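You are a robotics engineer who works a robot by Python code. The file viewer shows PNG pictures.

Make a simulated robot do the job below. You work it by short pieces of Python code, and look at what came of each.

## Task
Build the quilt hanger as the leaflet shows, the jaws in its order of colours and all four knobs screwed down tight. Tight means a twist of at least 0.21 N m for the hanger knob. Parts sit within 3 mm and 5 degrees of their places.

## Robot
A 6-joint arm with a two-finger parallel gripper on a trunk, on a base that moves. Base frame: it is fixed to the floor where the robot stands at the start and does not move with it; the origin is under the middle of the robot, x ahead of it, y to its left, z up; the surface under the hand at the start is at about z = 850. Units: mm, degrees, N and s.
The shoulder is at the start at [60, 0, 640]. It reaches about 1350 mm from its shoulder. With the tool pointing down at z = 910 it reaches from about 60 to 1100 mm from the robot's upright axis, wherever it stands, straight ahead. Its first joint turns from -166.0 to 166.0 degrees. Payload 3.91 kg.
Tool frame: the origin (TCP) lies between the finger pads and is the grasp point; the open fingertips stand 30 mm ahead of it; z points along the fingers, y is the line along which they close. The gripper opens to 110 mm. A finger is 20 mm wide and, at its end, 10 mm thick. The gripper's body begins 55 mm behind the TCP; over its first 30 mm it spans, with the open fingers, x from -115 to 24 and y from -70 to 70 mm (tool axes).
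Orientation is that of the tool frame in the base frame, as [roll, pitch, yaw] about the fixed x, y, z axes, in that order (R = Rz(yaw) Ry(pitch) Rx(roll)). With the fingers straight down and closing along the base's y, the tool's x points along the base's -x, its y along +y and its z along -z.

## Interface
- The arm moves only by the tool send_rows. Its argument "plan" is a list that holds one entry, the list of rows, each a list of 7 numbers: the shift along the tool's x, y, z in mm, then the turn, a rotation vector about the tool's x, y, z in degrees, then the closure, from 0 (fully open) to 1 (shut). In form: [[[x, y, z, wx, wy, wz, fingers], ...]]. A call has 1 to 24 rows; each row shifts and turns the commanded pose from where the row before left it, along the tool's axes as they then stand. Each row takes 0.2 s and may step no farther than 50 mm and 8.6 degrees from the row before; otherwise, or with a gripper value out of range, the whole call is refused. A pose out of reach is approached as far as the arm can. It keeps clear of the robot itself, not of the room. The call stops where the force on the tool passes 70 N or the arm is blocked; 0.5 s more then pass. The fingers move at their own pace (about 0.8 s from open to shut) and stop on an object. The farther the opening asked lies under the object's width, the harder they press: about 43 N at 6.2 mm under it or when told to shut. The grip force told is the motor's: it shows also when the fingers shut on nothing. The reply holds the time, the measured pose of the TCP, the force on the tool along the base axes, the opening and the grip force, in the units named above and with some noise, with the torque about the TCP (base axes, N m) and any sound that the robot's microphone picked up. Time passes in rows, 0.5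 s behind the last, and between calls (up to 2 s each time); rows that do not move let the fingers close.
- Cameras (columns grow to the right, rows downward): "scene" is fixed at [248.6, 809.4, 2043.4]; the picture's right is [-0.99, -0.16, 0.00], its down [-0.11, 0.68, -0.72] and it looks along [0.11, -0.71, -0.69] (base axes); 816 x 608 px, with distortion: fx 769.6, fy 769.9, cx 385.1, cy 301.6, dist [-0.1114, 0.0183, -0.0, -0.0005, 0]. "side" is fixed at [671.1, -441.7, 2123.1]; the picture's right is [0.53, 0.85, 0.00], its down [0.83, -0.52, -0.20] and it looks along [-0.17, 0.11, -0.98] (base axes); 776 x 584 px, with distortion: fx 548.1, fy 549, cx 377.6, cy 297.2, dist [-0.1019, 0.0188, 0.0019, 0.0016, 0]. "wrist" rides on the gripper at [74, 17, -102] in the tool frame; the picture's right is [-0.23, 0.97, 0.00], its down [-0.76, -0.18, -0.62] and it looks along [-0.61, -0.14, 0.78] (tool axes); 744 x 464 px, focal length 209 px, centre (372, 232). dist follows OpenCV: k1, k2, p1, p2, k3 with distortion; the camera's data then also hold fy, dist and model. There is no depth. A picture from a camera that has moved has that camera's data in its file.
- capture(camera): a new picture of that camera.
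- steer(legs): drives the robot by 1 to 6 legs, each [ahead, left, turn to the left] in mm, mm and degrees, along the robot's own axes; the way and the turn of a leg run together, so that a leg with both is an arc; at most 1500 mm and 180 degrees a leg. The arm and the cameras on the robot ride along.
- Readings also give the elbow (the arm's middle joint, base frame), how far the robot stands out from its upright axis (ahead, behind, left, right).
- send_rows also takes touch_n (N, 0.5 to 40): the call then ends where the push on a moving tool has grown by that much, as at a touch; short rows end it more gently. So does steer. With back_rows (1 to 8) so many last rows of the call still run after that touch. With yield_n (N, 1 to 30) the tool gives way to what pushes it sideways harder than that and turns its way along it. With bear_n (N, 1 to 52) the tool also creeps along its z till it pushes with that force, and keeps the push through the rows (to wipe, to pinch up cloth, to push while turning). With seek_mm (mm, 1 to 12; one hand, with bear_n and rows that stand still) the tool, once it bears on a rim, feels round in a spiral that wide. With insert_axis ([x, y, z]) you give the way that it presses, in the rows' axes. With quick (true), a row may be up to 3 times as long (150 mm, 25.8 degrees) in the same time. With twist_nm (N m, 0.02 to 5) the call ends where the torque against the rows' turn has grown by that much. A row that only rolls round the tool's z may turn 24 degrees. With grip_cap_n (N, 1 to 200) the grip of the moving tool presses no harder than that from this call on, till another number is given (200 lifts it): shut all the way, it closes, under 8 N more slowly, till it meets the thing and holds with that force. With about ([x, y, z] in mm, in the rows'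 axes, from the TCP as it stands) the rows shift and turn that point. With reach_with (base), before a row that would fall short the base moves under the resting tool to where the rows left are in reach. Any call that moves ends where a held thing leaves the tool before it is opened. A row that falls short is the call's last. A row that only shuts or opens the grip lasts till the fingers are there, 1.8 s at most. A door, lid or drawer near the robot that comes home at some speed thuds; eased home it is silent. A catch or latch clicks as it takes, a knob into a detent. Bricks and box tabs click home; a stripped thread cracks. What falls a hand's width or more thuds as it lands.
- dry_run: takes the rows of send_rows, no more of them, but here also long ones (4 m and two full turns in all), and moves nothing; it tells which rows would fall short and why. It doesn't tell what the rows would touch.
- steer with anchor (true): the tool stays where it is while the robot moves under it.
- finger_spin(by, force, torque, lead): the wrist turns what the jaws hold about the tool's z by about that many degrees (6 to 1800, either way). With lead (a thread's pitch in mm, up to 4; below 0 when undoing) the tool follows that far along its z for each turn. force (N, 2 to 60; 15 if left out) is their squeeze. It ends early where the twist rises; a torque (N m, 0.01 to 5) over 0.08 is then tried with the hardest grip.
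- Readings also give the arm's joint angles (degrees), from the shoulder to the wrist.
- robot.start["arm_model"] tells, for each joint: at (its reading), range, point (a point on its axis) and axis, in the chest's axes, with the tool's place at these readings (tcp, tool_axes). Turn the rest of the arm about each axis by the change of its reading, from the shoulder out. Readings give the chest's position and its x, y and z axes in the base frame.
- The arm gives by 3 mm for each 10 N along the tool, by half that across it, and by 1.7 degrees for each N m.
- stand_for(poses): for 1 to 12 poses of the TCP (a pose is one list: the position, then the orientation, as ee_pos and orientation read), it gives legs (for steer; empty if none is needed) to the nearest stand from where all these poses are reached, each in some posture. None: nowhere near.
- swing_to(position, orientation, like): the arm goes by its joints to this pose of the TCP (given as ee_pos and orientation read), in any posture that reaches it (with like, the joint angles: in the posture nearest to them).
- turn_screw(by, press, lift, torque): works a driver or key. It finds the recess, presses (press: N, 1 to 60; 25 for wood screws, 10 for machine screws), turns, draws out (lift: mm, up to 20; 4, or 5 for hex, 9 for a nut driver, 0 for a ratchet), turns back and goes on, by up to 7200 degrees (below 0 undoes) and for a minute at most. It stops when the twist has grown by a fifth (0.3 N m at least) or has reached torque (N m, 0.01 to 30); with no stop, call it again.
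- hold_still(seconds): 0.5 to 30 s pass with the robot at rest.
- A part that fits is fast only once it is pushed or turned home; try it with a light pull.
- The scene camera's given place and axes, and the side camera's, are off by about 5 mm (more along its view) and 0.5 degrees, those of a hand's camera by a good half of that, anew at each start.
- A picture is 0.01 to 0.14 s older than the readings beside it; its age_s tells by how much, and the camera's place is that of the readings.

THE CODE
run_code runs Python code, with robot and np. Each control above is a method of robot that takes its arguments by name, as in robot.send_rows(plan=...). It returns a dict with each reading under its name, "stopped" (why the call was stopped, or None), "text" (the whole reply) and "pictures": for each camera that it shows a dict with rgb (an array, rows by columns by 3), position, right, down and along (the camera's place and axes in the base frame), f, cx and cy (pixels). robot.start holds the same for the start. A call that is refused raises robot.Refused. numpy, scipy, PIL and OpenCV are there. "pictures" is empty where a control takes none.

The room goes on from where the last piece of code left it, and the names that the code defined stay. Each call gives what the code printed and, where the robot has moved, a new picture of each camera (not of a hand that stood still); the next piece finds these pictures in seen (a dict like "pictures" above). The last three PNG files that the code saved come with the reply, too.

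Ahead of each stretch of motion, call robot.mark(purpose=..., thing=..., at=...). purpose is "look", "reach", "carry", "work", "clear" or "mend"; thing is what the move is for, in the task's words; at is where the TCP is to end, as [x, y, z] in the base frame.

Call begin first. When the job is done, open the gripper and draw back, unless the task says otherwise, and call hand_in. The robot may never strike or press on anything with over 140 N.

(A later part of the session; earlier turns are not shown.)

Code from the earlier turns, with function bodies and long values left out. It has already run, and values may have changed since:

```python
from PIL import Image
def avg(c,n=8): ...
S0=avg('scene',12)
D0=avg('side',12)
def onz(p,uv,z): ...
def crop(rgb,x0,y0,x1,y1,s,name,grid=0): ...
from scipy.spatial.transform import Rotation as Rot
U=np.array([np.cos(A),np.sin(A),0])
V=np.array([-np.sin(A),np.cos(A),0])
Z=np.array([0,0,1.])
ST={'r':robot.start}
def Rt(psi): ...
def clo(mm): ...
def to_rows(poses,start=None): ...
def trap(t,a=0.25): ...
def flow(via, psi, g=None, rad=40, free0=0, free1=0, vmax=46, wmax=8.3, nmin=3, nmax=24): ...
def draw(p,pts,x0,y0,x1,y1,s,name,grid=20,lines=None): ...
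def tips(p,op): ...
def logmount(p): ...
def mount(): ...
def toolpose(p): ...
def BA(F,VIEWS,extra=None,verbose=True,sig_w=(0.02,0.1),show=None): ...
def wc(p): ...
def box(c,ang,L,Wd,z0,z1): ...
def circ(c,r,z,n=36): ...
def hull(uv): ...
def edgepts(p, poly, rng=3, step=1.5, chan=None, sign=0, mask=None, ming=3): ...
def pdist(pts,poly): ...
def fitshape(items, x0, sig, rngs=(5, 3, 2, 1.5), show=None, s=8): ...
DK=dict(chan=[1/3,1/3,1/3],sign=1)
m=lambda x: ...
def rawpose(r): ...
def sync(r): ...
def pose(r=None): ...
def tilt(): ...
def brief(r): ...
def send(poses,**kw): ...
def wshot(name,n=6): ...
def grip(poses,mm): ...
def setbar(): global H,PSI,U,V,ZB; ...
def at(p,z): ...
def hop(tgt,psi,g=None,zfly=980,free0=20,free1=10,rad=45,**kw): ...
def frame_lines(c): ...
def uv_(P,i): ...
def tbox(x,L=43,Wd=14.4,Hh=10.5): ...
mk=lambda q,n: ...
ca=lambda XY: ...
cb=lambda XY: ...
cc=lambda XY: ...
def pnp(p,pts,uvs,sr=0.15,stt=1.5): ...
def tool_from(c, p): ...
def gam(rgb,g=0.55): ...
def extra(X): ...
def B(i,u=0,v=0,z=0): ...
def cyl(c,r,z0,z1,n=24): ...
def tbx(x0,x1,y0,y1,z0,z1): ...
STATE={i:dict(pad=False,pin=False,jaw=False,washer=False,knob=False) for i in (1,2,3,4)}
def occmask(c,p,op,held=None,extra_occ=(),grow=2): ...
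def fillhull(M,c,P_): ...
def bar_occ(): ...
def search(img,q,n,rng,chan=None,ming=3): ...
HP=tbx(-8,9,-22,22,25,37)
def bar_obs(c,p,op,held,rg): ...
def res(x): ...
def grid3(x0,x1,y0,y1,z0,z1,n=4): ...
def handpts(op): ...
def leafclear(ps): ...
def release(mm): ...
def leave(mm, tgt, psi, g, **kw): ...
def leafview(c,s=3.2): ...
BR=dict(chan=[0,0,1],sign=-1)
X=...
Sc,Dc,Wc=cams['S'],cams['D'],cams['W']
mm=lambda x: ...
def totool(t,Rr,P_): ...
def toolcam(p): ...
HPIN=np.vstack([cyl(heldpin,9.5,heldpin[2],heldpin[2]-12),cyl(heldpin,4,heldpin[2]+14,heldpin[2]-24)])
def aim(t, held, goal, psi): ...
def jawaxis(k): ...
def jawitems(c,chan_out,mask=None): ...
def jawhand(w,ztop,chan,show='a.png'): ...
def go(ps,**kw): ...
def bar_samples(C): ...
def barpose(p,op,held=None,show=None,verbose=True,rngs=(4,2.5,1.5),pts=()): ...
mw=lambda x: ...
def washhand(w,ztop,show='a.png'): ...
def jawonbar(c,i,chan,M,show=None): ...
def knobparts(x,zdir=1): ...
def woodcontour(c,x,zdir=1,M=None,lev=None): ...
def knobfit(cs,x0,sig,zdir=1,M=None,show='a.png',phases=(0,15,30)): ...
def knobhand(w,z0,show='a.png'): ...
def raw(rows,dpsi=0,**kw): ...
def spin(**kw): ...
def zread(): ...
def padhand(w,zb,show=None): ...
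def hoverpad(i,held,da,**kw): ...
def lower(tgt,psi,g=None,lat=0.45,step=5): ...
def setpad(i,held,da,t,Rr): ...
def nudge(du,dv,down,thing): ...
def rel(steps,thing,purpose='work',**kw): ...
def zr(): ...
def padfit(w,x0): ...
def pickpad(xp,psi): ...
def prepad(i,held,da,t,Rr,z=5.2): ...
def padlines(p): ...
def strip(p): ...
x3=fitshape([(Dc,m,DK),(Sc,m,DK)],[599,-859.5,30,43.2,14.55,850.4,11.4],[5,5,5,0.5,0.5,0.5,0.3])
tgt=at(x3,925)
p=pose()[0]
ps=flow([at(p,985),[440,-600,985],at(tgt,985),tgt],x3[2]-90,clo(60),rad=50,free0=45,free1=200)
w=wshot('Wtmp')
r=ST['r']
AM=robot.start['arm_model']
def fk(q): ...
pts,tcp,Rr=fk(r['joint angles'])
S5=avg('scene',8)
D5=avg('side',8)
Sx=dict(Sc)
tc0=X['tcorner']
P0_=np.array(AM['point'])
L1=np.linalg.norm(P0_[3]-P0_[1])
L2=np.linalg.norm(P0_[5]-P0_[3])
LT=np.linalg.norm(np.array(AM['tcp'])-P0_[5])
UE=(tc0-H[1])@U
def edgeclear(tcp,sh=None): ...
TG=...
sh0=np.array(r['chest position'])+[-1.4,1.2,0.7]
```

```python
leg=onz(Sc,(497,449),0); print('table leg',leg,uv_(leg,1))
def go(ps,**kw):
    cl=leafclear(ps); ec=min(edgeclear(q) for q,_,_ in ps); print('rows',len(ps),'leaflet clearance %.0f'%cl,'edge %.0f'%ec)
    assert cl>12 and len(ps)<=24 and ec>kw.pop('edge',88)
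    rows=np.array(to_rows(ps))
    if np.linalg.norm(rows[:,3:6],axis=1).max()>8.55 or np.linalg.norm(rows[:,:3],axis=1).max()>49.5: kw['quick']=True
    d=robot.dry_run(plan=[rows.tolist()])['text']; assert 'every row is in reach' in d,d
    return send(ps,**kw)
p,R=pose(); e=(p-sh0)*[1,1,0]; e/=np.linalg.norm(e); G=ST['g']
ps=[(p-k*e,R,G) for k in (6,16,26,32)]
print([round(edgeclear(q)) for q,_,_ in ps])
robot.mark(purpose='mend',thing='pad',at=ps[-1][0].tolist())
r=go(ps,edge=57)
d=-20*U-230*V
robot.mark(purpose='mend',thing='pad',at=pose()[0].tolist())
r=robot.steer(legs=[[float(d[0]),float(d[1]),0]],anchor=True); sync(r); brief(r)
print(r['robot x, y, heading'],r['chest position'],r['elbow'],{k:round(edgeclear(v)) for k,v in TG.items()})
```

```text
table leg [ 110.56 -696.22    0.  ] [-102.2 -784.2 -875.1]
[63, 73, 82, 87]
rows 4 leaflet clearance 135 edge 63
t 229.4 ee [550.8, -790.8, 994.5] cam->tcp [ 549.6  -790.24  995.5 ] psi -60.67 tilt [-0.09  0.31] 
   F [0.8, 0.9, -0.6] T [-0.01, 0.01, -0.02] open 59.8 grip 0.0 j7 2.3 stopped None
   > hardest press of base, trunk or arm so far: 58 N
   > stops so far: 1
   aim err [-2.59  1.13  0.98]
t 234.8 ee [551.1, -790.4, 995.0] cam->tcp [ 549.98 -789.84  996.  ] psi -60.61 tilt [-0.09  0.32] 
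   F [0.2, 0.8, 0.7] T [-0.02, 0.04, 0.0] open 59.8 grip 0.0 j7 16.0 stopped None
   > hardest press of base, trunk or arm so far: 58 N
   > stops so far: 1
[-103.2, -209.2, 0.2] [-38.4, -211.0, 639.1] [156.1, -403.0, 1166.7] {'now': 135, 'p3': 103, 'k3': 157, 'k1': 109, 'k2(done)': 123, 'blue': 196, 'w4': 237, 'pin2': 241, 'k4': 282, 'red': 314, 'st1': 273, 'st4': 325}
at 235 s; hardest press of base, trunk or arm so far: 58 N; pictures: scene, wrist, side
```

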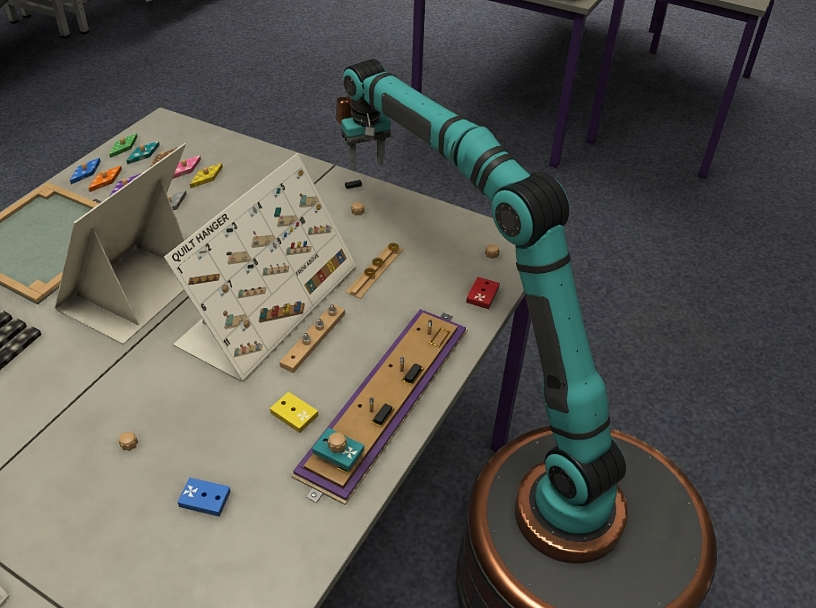

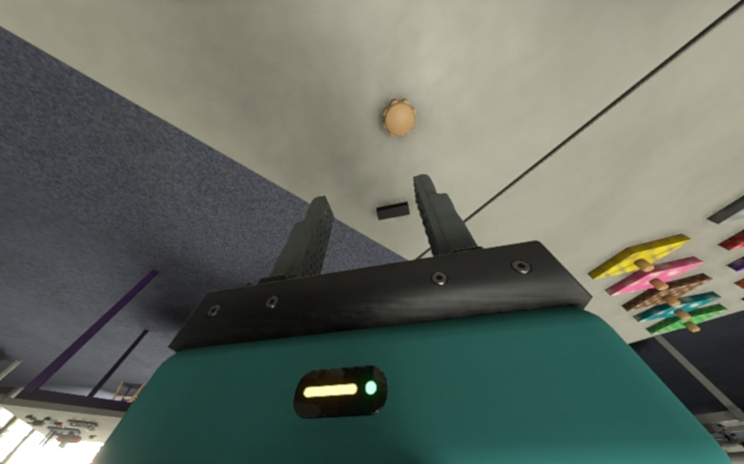

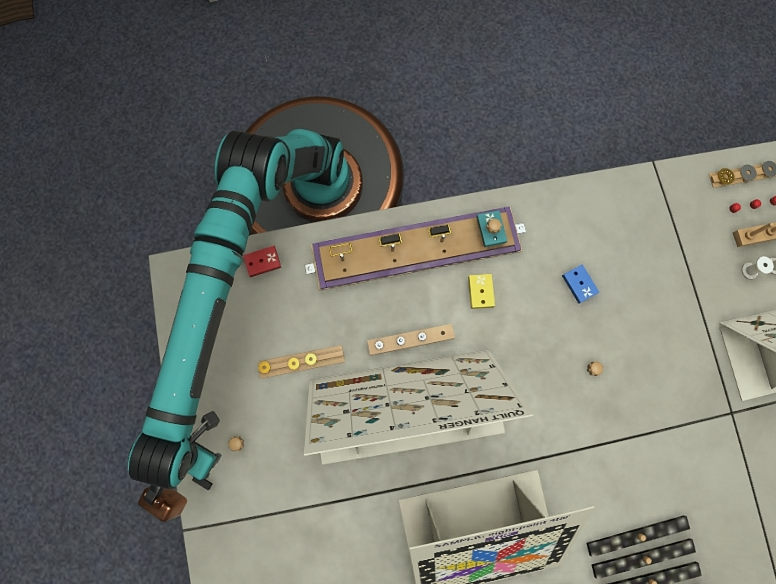

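```python
w=wshot('Wtmp'); x3=padfit(w,[600.8,-860.1,29.44])
WK3=w
tgt=at(x3,925)
ps=flow([tgt+[0,0,45],tgt],x3[2]-90,rad=40,vmax=32)
robot.mark(purpose='reach',thing='pad',at=at(x3,886).tolist())
r=go(ps); print(r['elbow'])
w=wshot('Wtmp'); xp=padfit(w,x3); WK3b=w
```

```text
fit [ 599.17 -860.02   29.4    43.04   13.71  850.45   11.34] n 52 med|r| 0.06 inl 1.00
rows 6 leaflet clearance 136 edge 104
t 236.5 ee [599.3, -860.5, 925.6] cam->tcp [ 598.85 -860.48  926.46] psi -60.51 tilt [ 0.14 -0.1 ] 
   F [0.5, -0.8, 0.0] T [-0.03, -0.04, 0.01] open 59.8 grip 0.1 j7 14.9 stopped None
   > hardest press of base, trunk or arm so far: 58 N
   > stops so far: 1
   aim err [-0.32 -0.46  1.46]
[210.4, -466.7, 1115.6]
fit [ 599.51 -860.45   29.34   43.43   14.62  850.38   11.47] n 88 med|r| 0.04 inl 1.00
at 236 s; hardest press of base, trunk or arm so far: 58 N; pictures: scene, wrist, side, c.png
```

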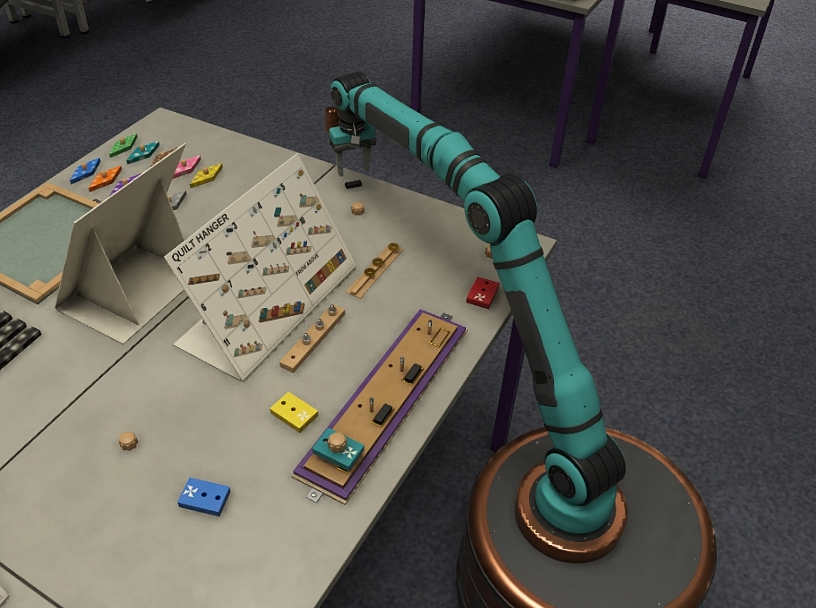

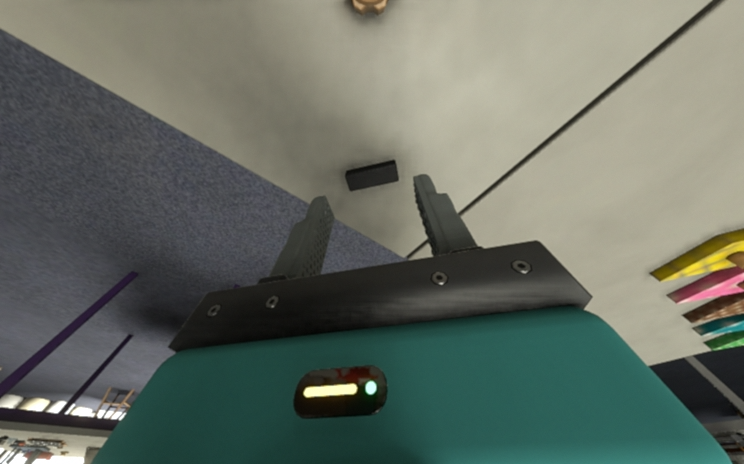

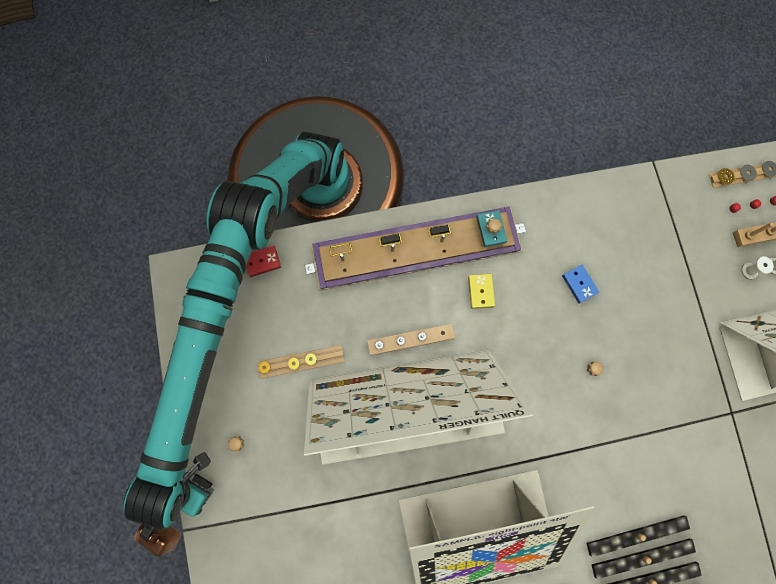

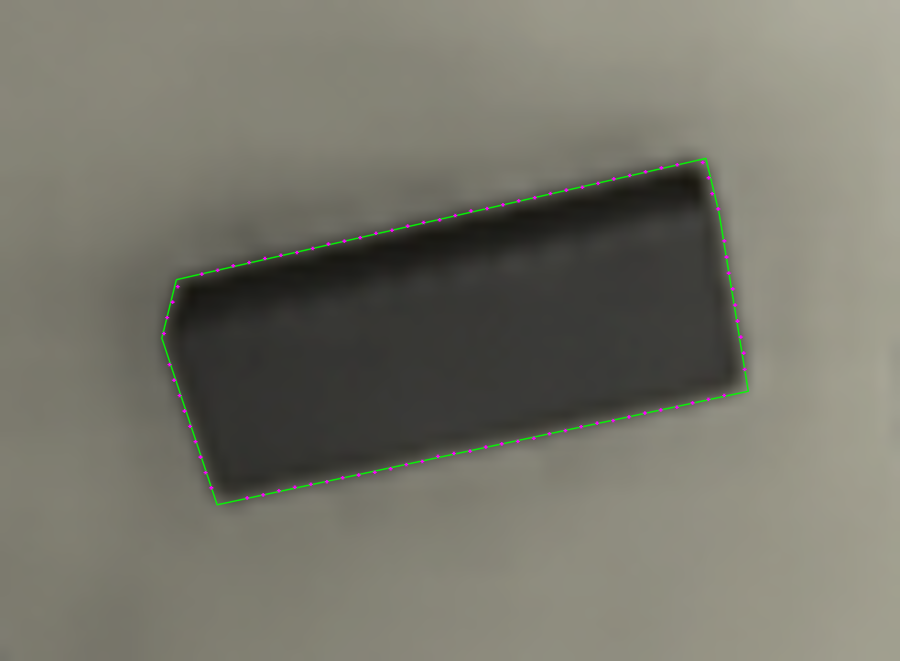

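```python
def brief(r):
    p,R=pose()
    print('t',r['t'],'ee',r['ee_pos'],'cam->tcp',p,'psi %.2f'%ST['psi'],'tilt',tilt(),'\n   F',r['contact_force'],'T',r['ft_torque'],'open',r['opening'],'grip',r['grip_force'],'j7',r['joint angles'][-1],'stopped',r['stopped'])
    known=('t:','ee_pos','orientation','contact_force','ft_torque','opening','grip_force','joint angles','elbow','robot x','stands out','chest','joints allow','hardest press of base, trunk or arm so far: 58 N','stops so far: 1')
    for l in r['text'].split('\n'):
        if not l.startswith(known): print('   >',l)
held,da=pickpad(xp,xp[2]-90)
psi=PSI+da; tgt=B(4,-51,0.1,13)-Rt(psi)@held
ps=hop(tgt,psi,zfly=980,free0=200,free1=45)
robot.mark(purpose='carry',thing='pad',at=(tgt-[0,0,13]).tolist())
r=go(ps); assert r['stopped'] is None
w=wshot('Wtmp'); xh=padhand(w,held[2],'b.png'); held[0]=xh[0]; da=xh[2]-90
c,t,Rr=barpose(w,43,HP,verbose=2,show='c.png',rngs=(6,4,2.5,1.5)); print(uv_(t+Rr@held,4))
```

```text
rows 8 leaflet clearance 171 edge 104
t 238.7 ee [599.2, -860.1, 884.8] cam->tcp [ 600.3  -861.52  884.63] psi -60.52 tilt [-0.17 -0.04] 
   F [0.9, -0.9, 0.1] T [0.02, 0.0, 0.02] open 42.8 grip 33.5 j7 15.0 stopped None
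   > mean force: [-0.14, -0.14, 0.05]
   aim err [ 0.79 -1.07 -0.95]
fit [ 0.02 34.98 89.87] n 76 med|r| 0.08 inl 1.00
rows 19 leaflet clearance 69 edge 103
t 243.7 ee [309.1, -316.5, 923.1] cam->tcp [ 310.7  -315.54  922.97] psi -20.96 tilt [0.34 0.08] 
   F [1.1, 0.3, -0.7] T [0.04, 0.0, 0.01] open 42.8 grip 34.0 j7 3.6 stopped None
   aim err [ 3.08  1.79 -0.14]
fit [ 0.05 34.98 89.9 ] n 76 med|r| 0.18 inl 1.00
barpose tcp [ 309.   -315.5   923.83] vs reading [-1.69  0.04  0.85] psi -20.92 tilt [0.34 0.09] n 281 med 0.14
     near:-0.1 far:-0.0 end2:-0.3 hole2:0.2 shaft2:0.1 shaft2:0.1 hole3:0.3 stud3:0.3 shaft3:0.1 stud3:0.3 shaft3:0.2 hole4:0.2 stud4:0.2 shaft4:0.2 stud4:-0.8 shaft4:0.7 []
[-50.5   2.5  13.7]
at 244 s; hardest press of base, trunk or arm so far: 58 N; pictures: scene, wrist, side, a.png, b.png, c.png
```

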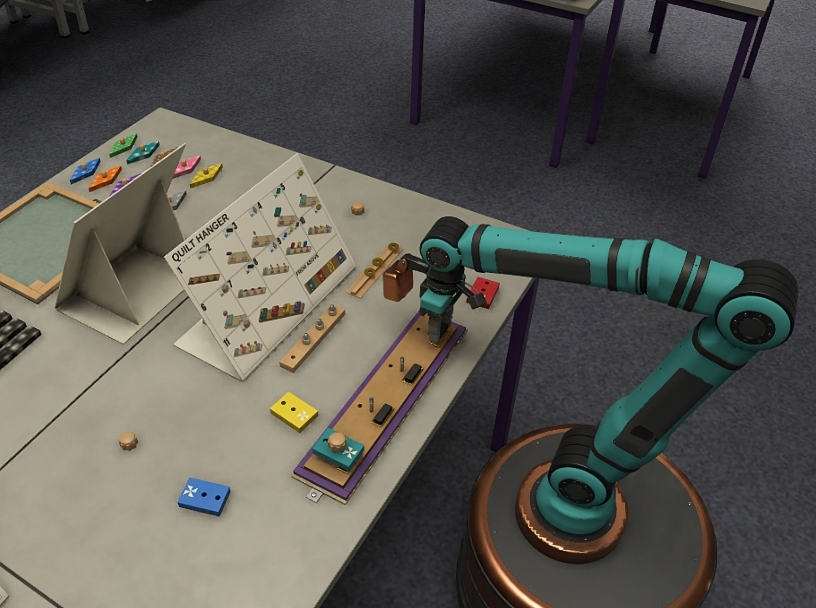

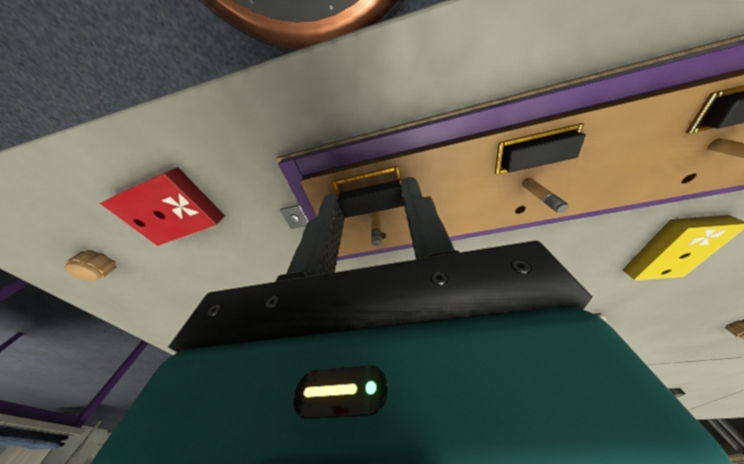

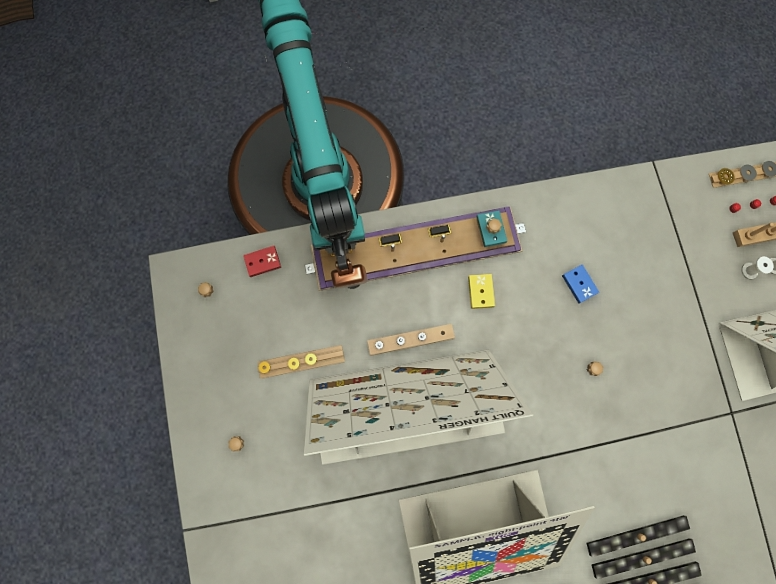

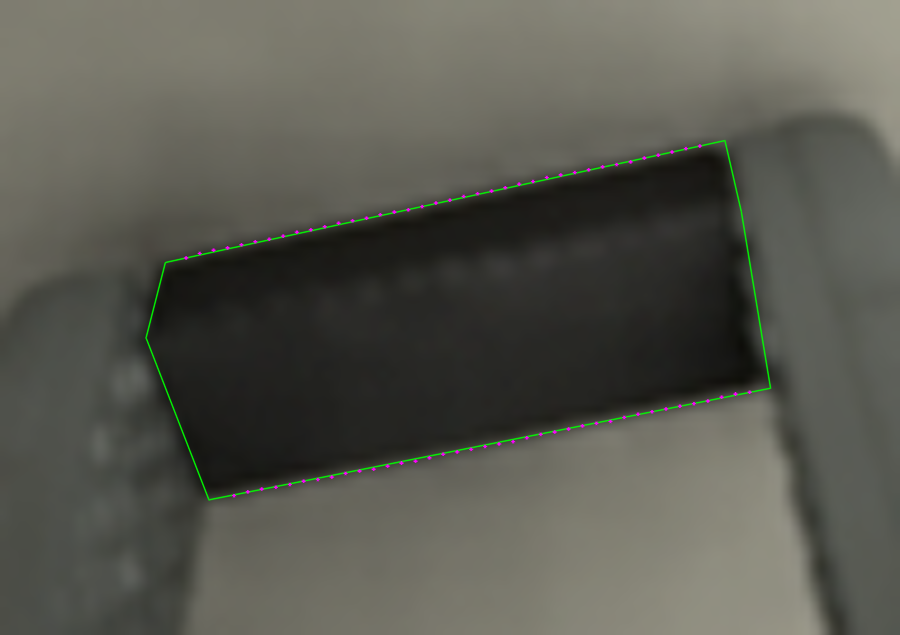

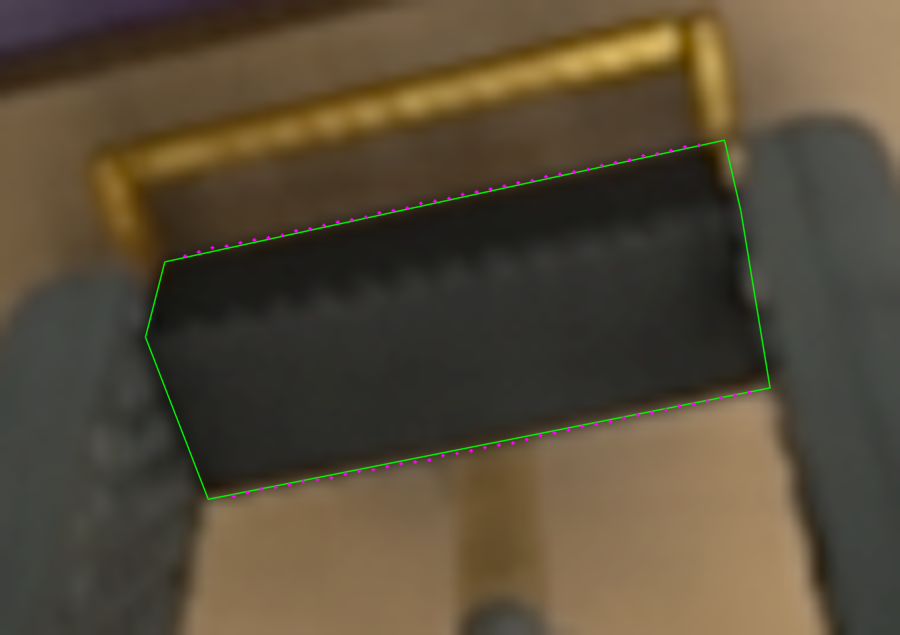

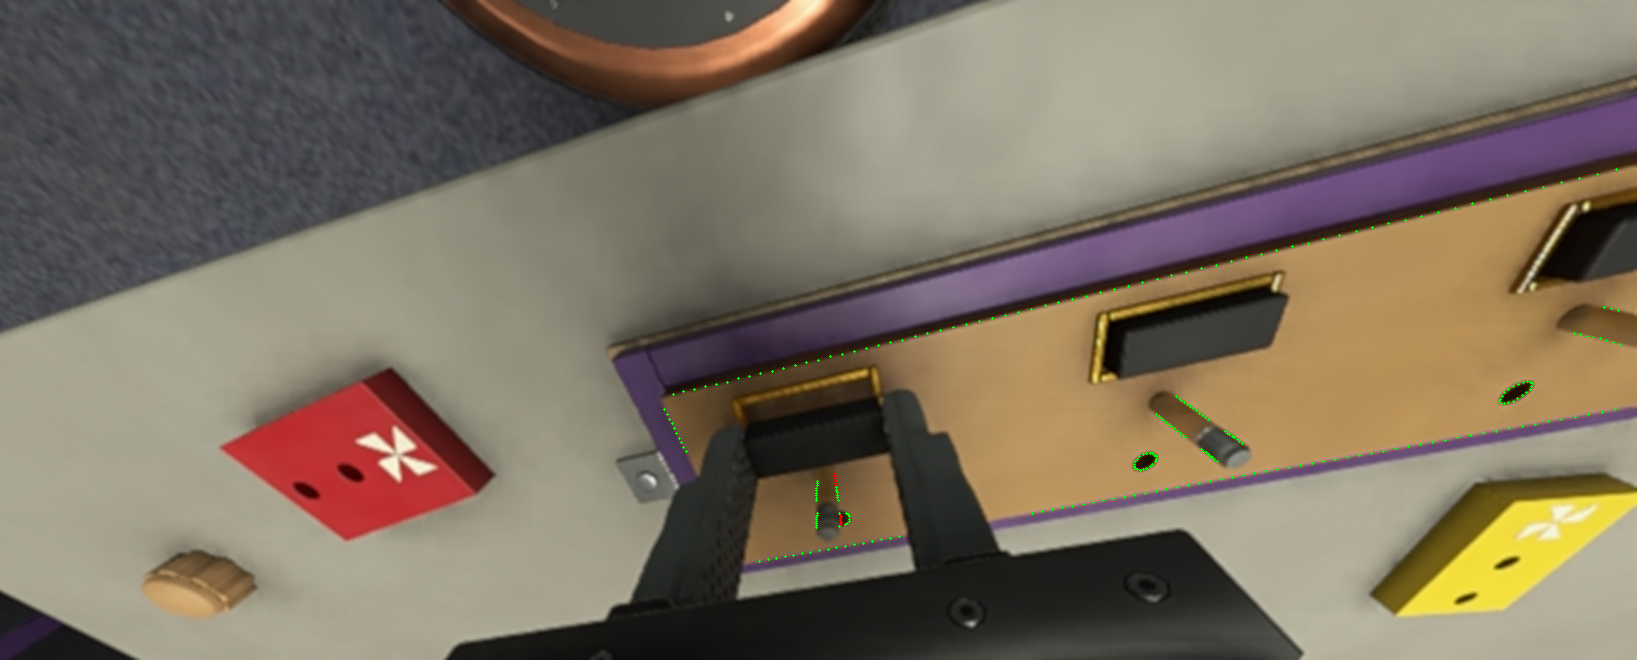

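```python
w,c,t,Rr=prepad(4,held,da,t,Rr,z=5.5)
def lastpad(i,held,t,Rr):
    e=uv_(t+Rr@held,i); d=np.array([-51.0,0.1])-e[:2]; d=np.where(np.abs(d)>0.4,0.75*d,0); print('corr',d)
    zs=np.linspace(0,-(e[2]+2.6),6)[1:]
    st=([(d[0],d[1],0)] if np.any(d) else [])+[(d[0],d[1],z) for z in zs]
    r=rel(st,'pad','carry',touch_n=5)
    w=wshot('Wtmp'); c,t,Rr=barpose(w,43,HP); print(uv_(t+Rr@held,i))
    crop(gam(w['rgb'],0.7),325,160,425,260,8,'b.png',10); return w,c,t,Rr
w,c,t,Rr=lastpad(4,held,t,Rr)
```

```text
rows 3 leaflet clearance 204 edge 326
t 244.7 ee [308.8, -316.7, 914.2] cam->tcp [ 308.33 -316.44  915.97] psi -20.88 tilt [-0.1  0.1] 
   F [-0.1, -0.4, -0.2] T [-0.01, -0.07, 0.01] open 42.8 grip 33.5 j7 3.7 stopped None
   aim err [-1.09  0.98  1.21]
barpose tcp [ 307.89 -317.32  916.08] vs reading [-0.44 -0.88  0.11] psi -20.90 tilt [-0.13  0.09] n 245 med 0.14
[-50.8   0.1   6. ]
corr [0. 0.]
t 246.0 ee [307.8, -317.5, 907.8] cam->tcp [ 308.18 -317.66  909.47] psi -20.98 tilt [0.   0.02] 
   F [2.7, 0.9, 2.7] T [0.09, -0.05, -0.07] open 42.8 grip 33.4 j7 3.6 stopped None
   aim err [-0.15 -1.22  2.1 ]
barpose tcp [ 307.91 -317.28  908.98] vs reading [-0.27  0.38 -0.5 ] psi -20.89 tilt [-0.07  0.06] n 224 med 0.12
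[-50.8   0.2  -1.1]
at 246 s; hardest press of base, trunk or arm so far: 58 N; pictures: scene, wrist, side, b.png
```

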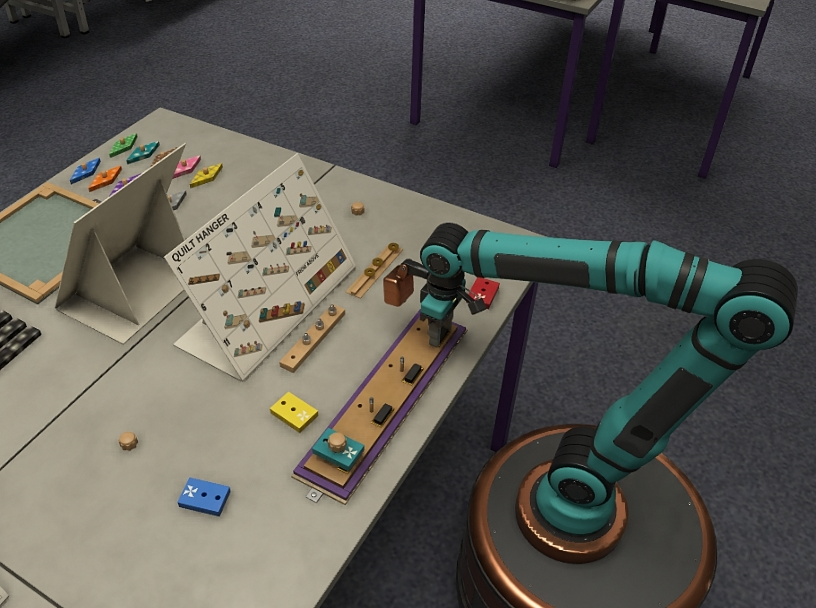

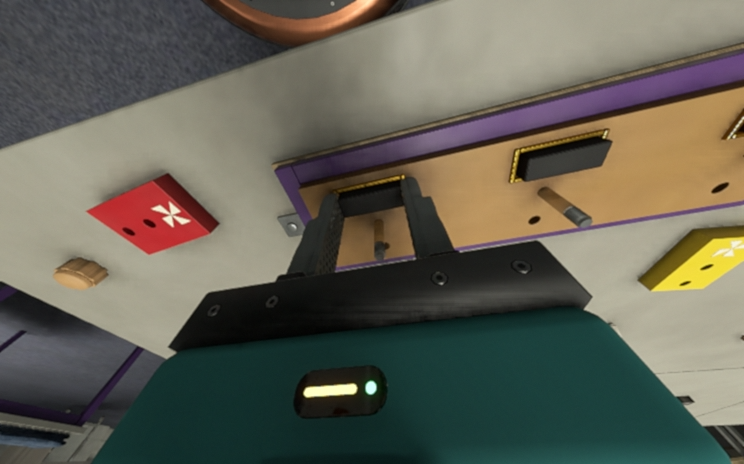

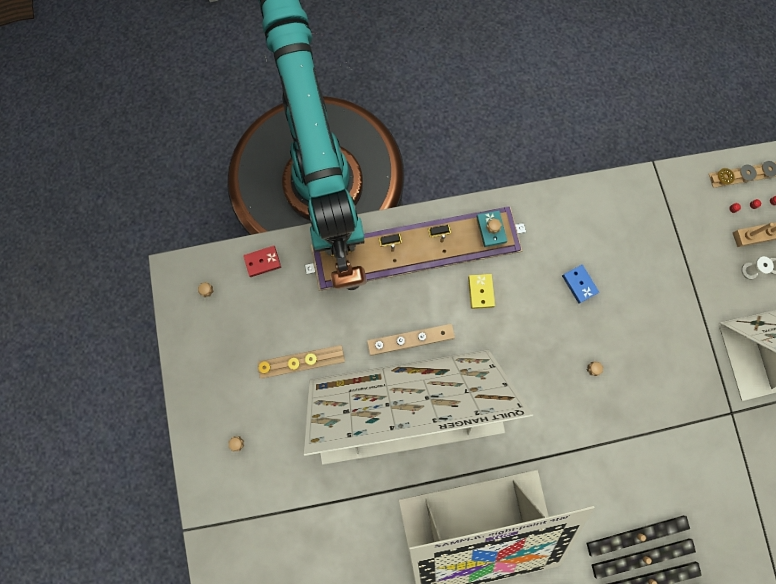

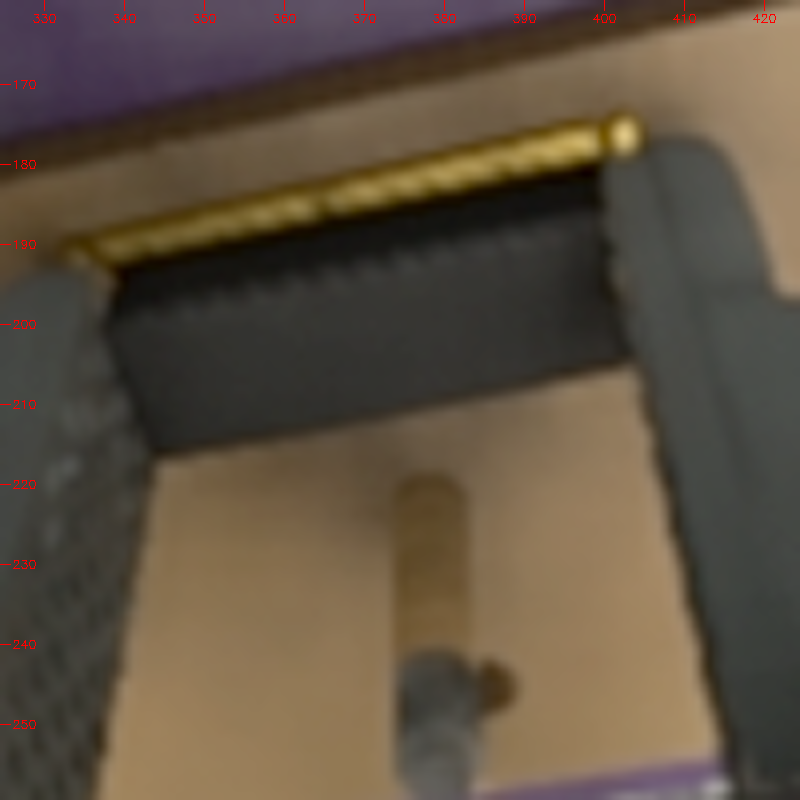

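```python
def release(mm,up=0):
    p,R=pose(); ST['psi_goal']=ST['psi']; q=p+up*Z
    return send(([(q,R,ST['g'])] if up else [])+[(q,R,clo(mm))])
PINP={i:X['pin%d'%i].copy() for i in (2,3,4)}
def hoverpin(k):
    tgt=at(PINP[k],935)
    ps=hop(tgt,PSI+74,clo(36),zfly=975,free0=42,free1=45)
    robot.mark(purpose='reach',thing='pin',at=at(PINP[k],900).tolist())
    r=go(ps); assert r['stopped'] is None
    w=wshot('Wtmp'); c,t,Rr=barpose(w,36,None,verbose=2)
    xx=fitshape([(c,mm,BR)],[*PINP[k][:2],878.8,8.55],[3,3,0.02,0.5],rngs=(4,2.5,1.5),show='a.png'); print(PINP[k])
    return w,c,t,Rr,xx
robot.mark(purpose='clear',thing='pad',at=at(pose()[0],960).tolist())
r=release(52,up=0.9); STATE[4]['pad']=True
w,c,t,Rr,xx=hoverpin(4)
```

```text
t 246.7 ee [307.5, -318.0, 907.7] cam->tcp [ 307.51 -317.53  909.  ] psi -20.43 tilt [ 0.08 -0.05] 
   F [0.4, -0.9, -0.1] T [0.01, -0.01, 0.0] open 52.0 grip 0.1 j7 3.0 stopped None
   aim err [-0.67  0.13 -1.37]
rows 19 leaflet clearance 39 edge 251
t 251.0 ee [547.0, -361.2, 933.7] cam->tcp [ 546.93 -361.36  933.72] psi 53.15 tilt [-0.09  0.4 ] 
   F [-0.3, 0.4, -0.1] T [-0.01, 0.03, 0.0] open 35.8 grip 0.0 j7 -67.6 stopped None
   aim err [-1.32 -1.93 -1.28]
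barpose tcp [ 547.89 -360.77  934.53] vs reading [0.96 0.59 0.81] psi 53.13 tilt [-0.05  0.37] n 169 med 0.12
     near:-0.1 far:-0.1 hole2:0.3 stud2:0.3 shaft2:0.2 stud2:0.7 shaft2:0.2 hole3:0.1 stud3:-0.5 shaft3:0.0 shaft3:0.1 []
fit [ 547.88 -359.65  878.8     8.63] n 43 med|r| 0.09 inl 0.95
[ 548.25 -359.43  877.76]
at 251 s; hardest press of base, trunk or arm so far: 58 N; pictures: scene, wrist, side, a.png
```

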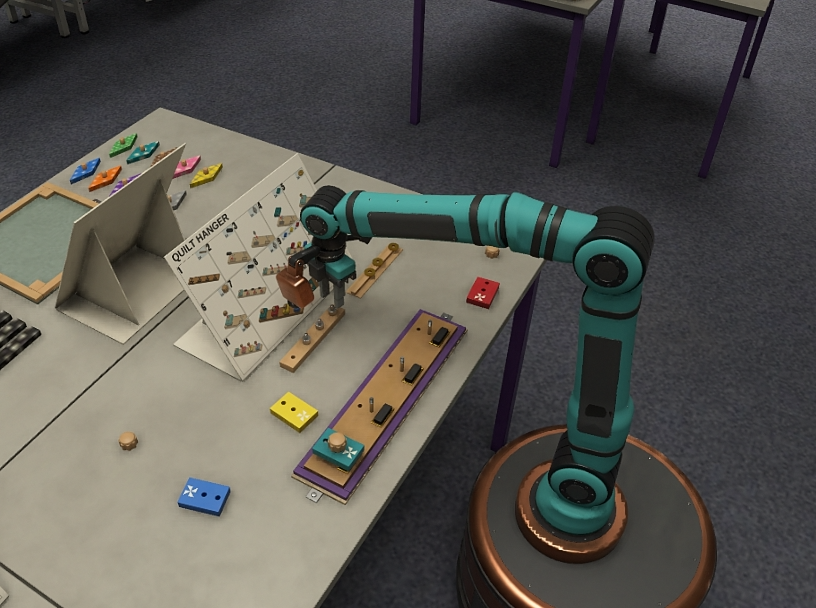

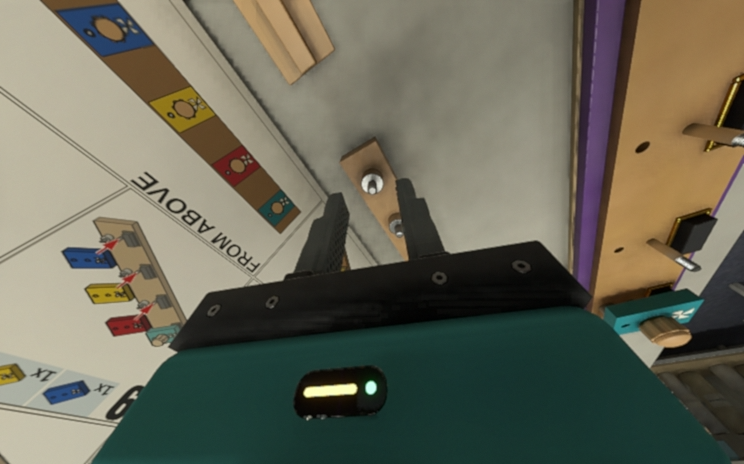

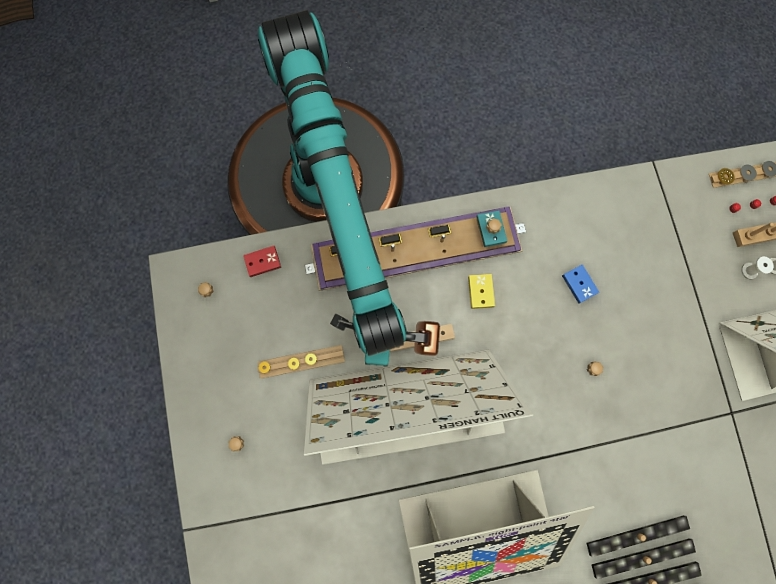

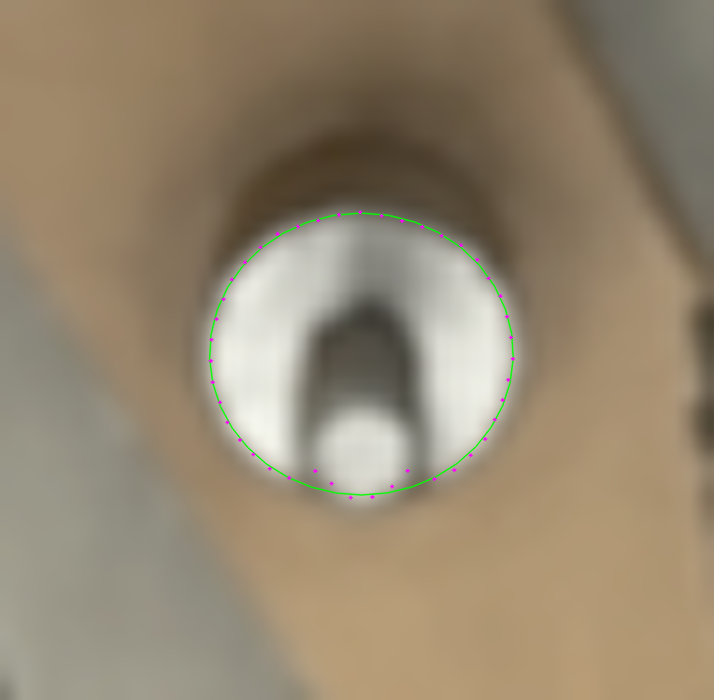

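```python
def pinhand(w,zc,show='a.png'):
    tc=toolcam(w); mk=lambda q,n: n[1]<0.45 and not (n[0]>0.8)
    its=[(tc,lambda x:circ(x[:2],x[3],zc-11.6),dict(chan=[1/3]*3,sign=-1,ming=2)),
         (tc,lambda x:circ(x[:2],x[2],zc),dict(chan=[0,0,1],sign=-1,ming=2,mask=mk))]
    return fitshape(its,[0.3,0.15,8.5,2.9],[2,0.5,0.3,0.3],rngs=(2.5,2,1.5),show=show)
def pickpin(xx,t,i):
    tgt=np.array([xx[0],xx[1],899.5])+(pose()[0]-t)
    ps=lower(tgt,ST['psi'],clo(30),step=8)
    robot.mark(purpose='reach',thing='pin',at=tgt.tolist())
    r=go(grip(ps+[ps[-1]],13)); assert 15.5<r['opening']<18 and r['stopped'] is None
    w=wshot('Wtmp'); c,t,Rr=barpose(w,16.5,None)
    zc=(0.6*t[2]+0.4*899.5)-878.8; xh=pinhand(w,zc)
    heldpin=np.array([xh[0],xh[1],zc+11.6]); assert np.abs(heldpin-[0,0,32]).max()<3
    psi=PSI+38; tgt=B(i,0,0,22)-Rt(psi)@heldpin; p=pose()[0]
    ps=flow([at(p,980),at(tgt,980),tgt],psi,rad=40,free0=60,free1=25)
    robot.mark(purpose='carry',thing='pin',at=(tgt-[0,0,22]).tolist())
    r=go(ps); assert r['stopped'] is None
    w=wshot('Wtmp'); xh=pinhand(w,zc,'b.png'); heldpin[:2]=xh[:2]
    c,t,Rr=barpose(w,16.5,HPIN,verbose=2); print(uv_(t+Rr@heldpin,i))
    return w,c,t,Rr,heldpin
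w,c,t,Rr,heldpin=pickpin(xx,t,4)
```

```text
rows 7 leaflet clearance 21 edge 248
t 253.4 ee [548.6, -359.6, 897.4] cam->tcp [ 547.98 -358.73  899.35] psi 53.19 tilt [0.08 0.02] 
   F [-0.6, 0.5, -0.2] T [0.0, 0.0, 0.0] open 16.6 grip 25.4 j7 -67.6 stopped None
   > mean force: [0.01, -0.29, -0.05]
   aim err [1.07 1.51 0.66]
barpose tcp [ 547.88 -358.97  899.43] vs reading [-0.11 -0.24  0.08] psi 53.10 tilt [0.14 0.07] n 136 med 0.13
fit [-0.35  0.05  8.47  2.46] n 39 med|r| 0.09 inl 1.00
rows 13 leaflet clearance 24 edge 248
t 256.6 ee [354.7, -337.5, 927.9] cam->tcp [ 354.73 -335.5   927.66] psi 17.47 tilt [ 0.06 -0.11] 
   F [0.0, 0.6, -1.5] T [0.01, 0.03, -0.01] open 16.6 grip 25.1 j7 -35.4 stopped None
   aim err [-0.35 -0.26 -1.73]
fit [-0.44  0.15  8.43  2.46] n 38 med|r| 0.12 inl 1.00
barpose tcp [ 354.78 -335.88  929.12] vs reading [ 0.05 -0.38  1.46] psi 17.46 tilt [ 0.08 -0.12] n 281 med 0.14
     near:0.1 far:0.1 end2:-0.1 hole2:0.2 stud2:0.3 shaft2:0.3 stud2:0.2 shaft2:0.0 hole3:0.3 stud3:0.3 shaft3:0.1 stud3:0.3 shaft3:0.1 hole4:1.3 stud4:0.3 stud4:-0.2 shaft4:-0.1 []
[ 0.  -0.5 21.8]
at 257 s; hardest press of base, trunk or arm so far: 58 N; pictures: scene, wrist, side, a.png, b.png
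```

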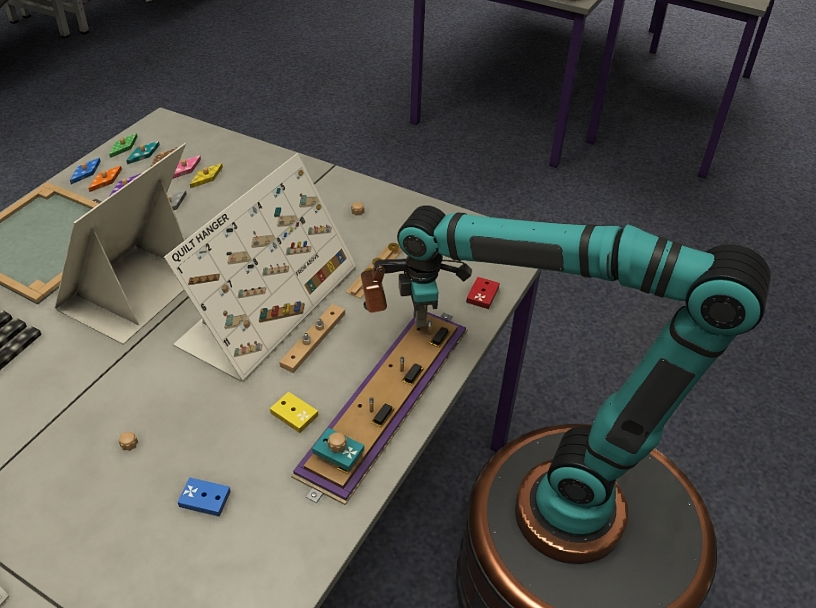

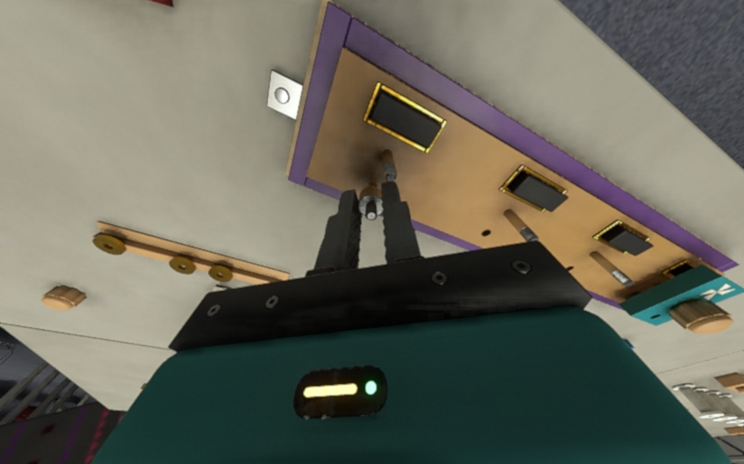

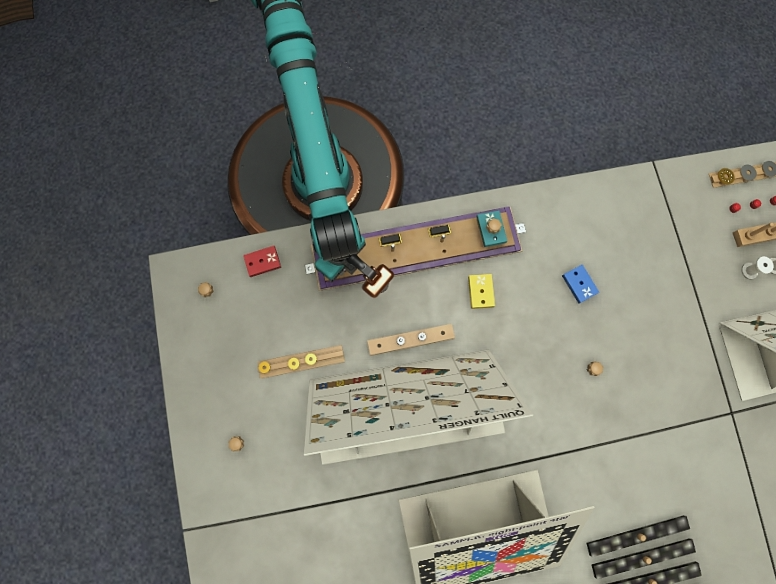

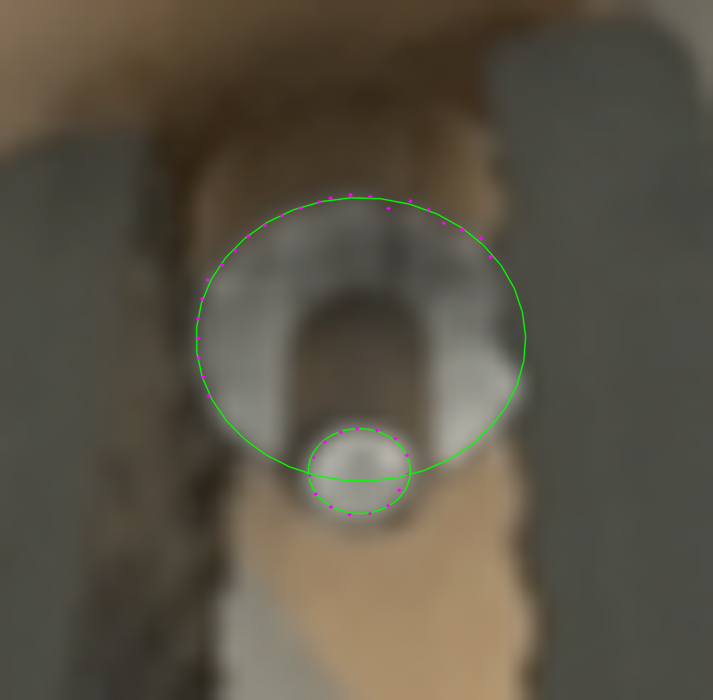

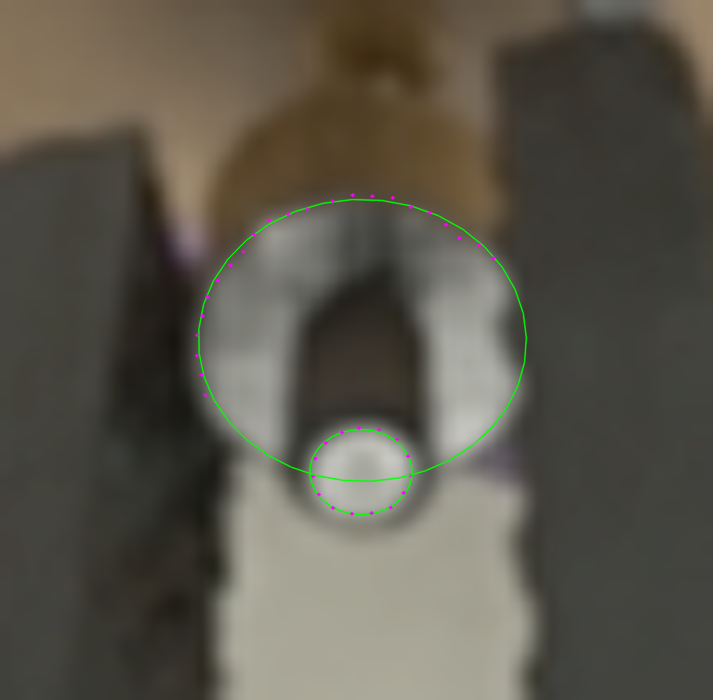

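```python
def setpin(i,t,Rr,heldpin):
    e=uv_(t+Rr@heldpin,i); g_=0.15*e[:2]
    tgt=aim(t,heldpin,B(i,g_[0],g_[1]),ST['psi'])
    ps=lower(tgt-[0,0,3],ST['psi'],lat=0.3,step=2.7)
    robot.mark(purpose='carry',thing='pin',at=tgt.tolist())
    r=go(ps,touch_n=6); w=wshot('Wtmp')
    c,t,Rr=barpose(w,16.5,HPIN); e=uv_(t+Rr@heldpin,i); print(e)
    crop(gam(w['rgb'],0.8),325,150,425,250,7,'c.png',10); return e
e=setpin(4,t,Rr,heldpin)
if e[2]<1.2:
    robot.mark(purpose='clear',thing='pin',at=at(pose()[0],960).tolist())
    r=release(26); STATE[4]['pin']=True
    w,c,t,Rr,xx=hoverpin(3)
```

```text
rows 10 leaflet clearance 154 edge 314
t 259.4 ee [354.3, -335.1, 906.2] cam->tcp [ 356.43 -336.21  906.68] psi 17.41 tilt [ 0.1  -0.13] 
   F [-0.1, 1.6, 0.4] T [0.03, 0.02, -0.01] open 16.6 grip 25.1 j7 -35.4 stopped stopped in row 10: the force on the tool changed by as much as was asked; the commanded pose now lies on the row's line, as far along as the tool got
   > stopped in row 10: the force on the tool changed by as much as was asked; the commanded pose now lies on the row's line, as far along as the tool got
   aim err [ 1.48 -1.16  3.75]
barpose tcp [ 355.69 -335.19  907.13] vs reading [-0.74  1.02  0.45] psi 17.52 tilt [-0.   -0.14] n 223 med 0.18
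[ 0.6  0.4 -0.2]
t 259.9 ee [354.2, -335.6, 906.1] cam->tcp [ 356.3  -336.58  906.7 ] psi 17.40 tilt [ 0.11 -0.07] 
   F [0.1, -0.2, -0.3] T [-0.01, -0.01, -0.01] open 25.4 grip 0.1 j7 -35.4 stopped None
   > mean force: [-0.03, -0.28, -0.15]
   aim err [-0.13 -0.37  0.02]
rows 12 leaflet clearance 40 edge 249
t 262.7 ee [565.8, -312.0, 934.8] cam->tcp [ 564.91 -312.21  935.2 ] psi 53.33 tilt [-0.14  0.09] 
   F [-1.1, 0.6, 0.1] T [0.01, 0.01, -0.03] open 35.6 grip 0.1 j7 -62.8 stopped None
   aim err [-0.87  0.14  0.2 ]
barpose tcp [ 564.72 -311.66  935.39] vs reading [-0.19  0.56  0.2 ] psi 53.18 tilt [-0.05  0.16] n 153 med 0.15
     near:-0.1 far:-0.2 hole2:0.2 stud2:0.3 shaft2:0.1 stud2:1.0 shaft2:-0.1 hole3:-0.1 shaft3:0.0 shaft3:0.1 []
fit [ 565.27 -312.9   878.8     8.61] n 43 med|r| 0.10 inl 0.93
[ 565.78 -312.36  878.82]
at 263 s; hardest press of base, trunk or arm so far: 58 N; pictures: scene, wrist, side, c.png, a.png
```

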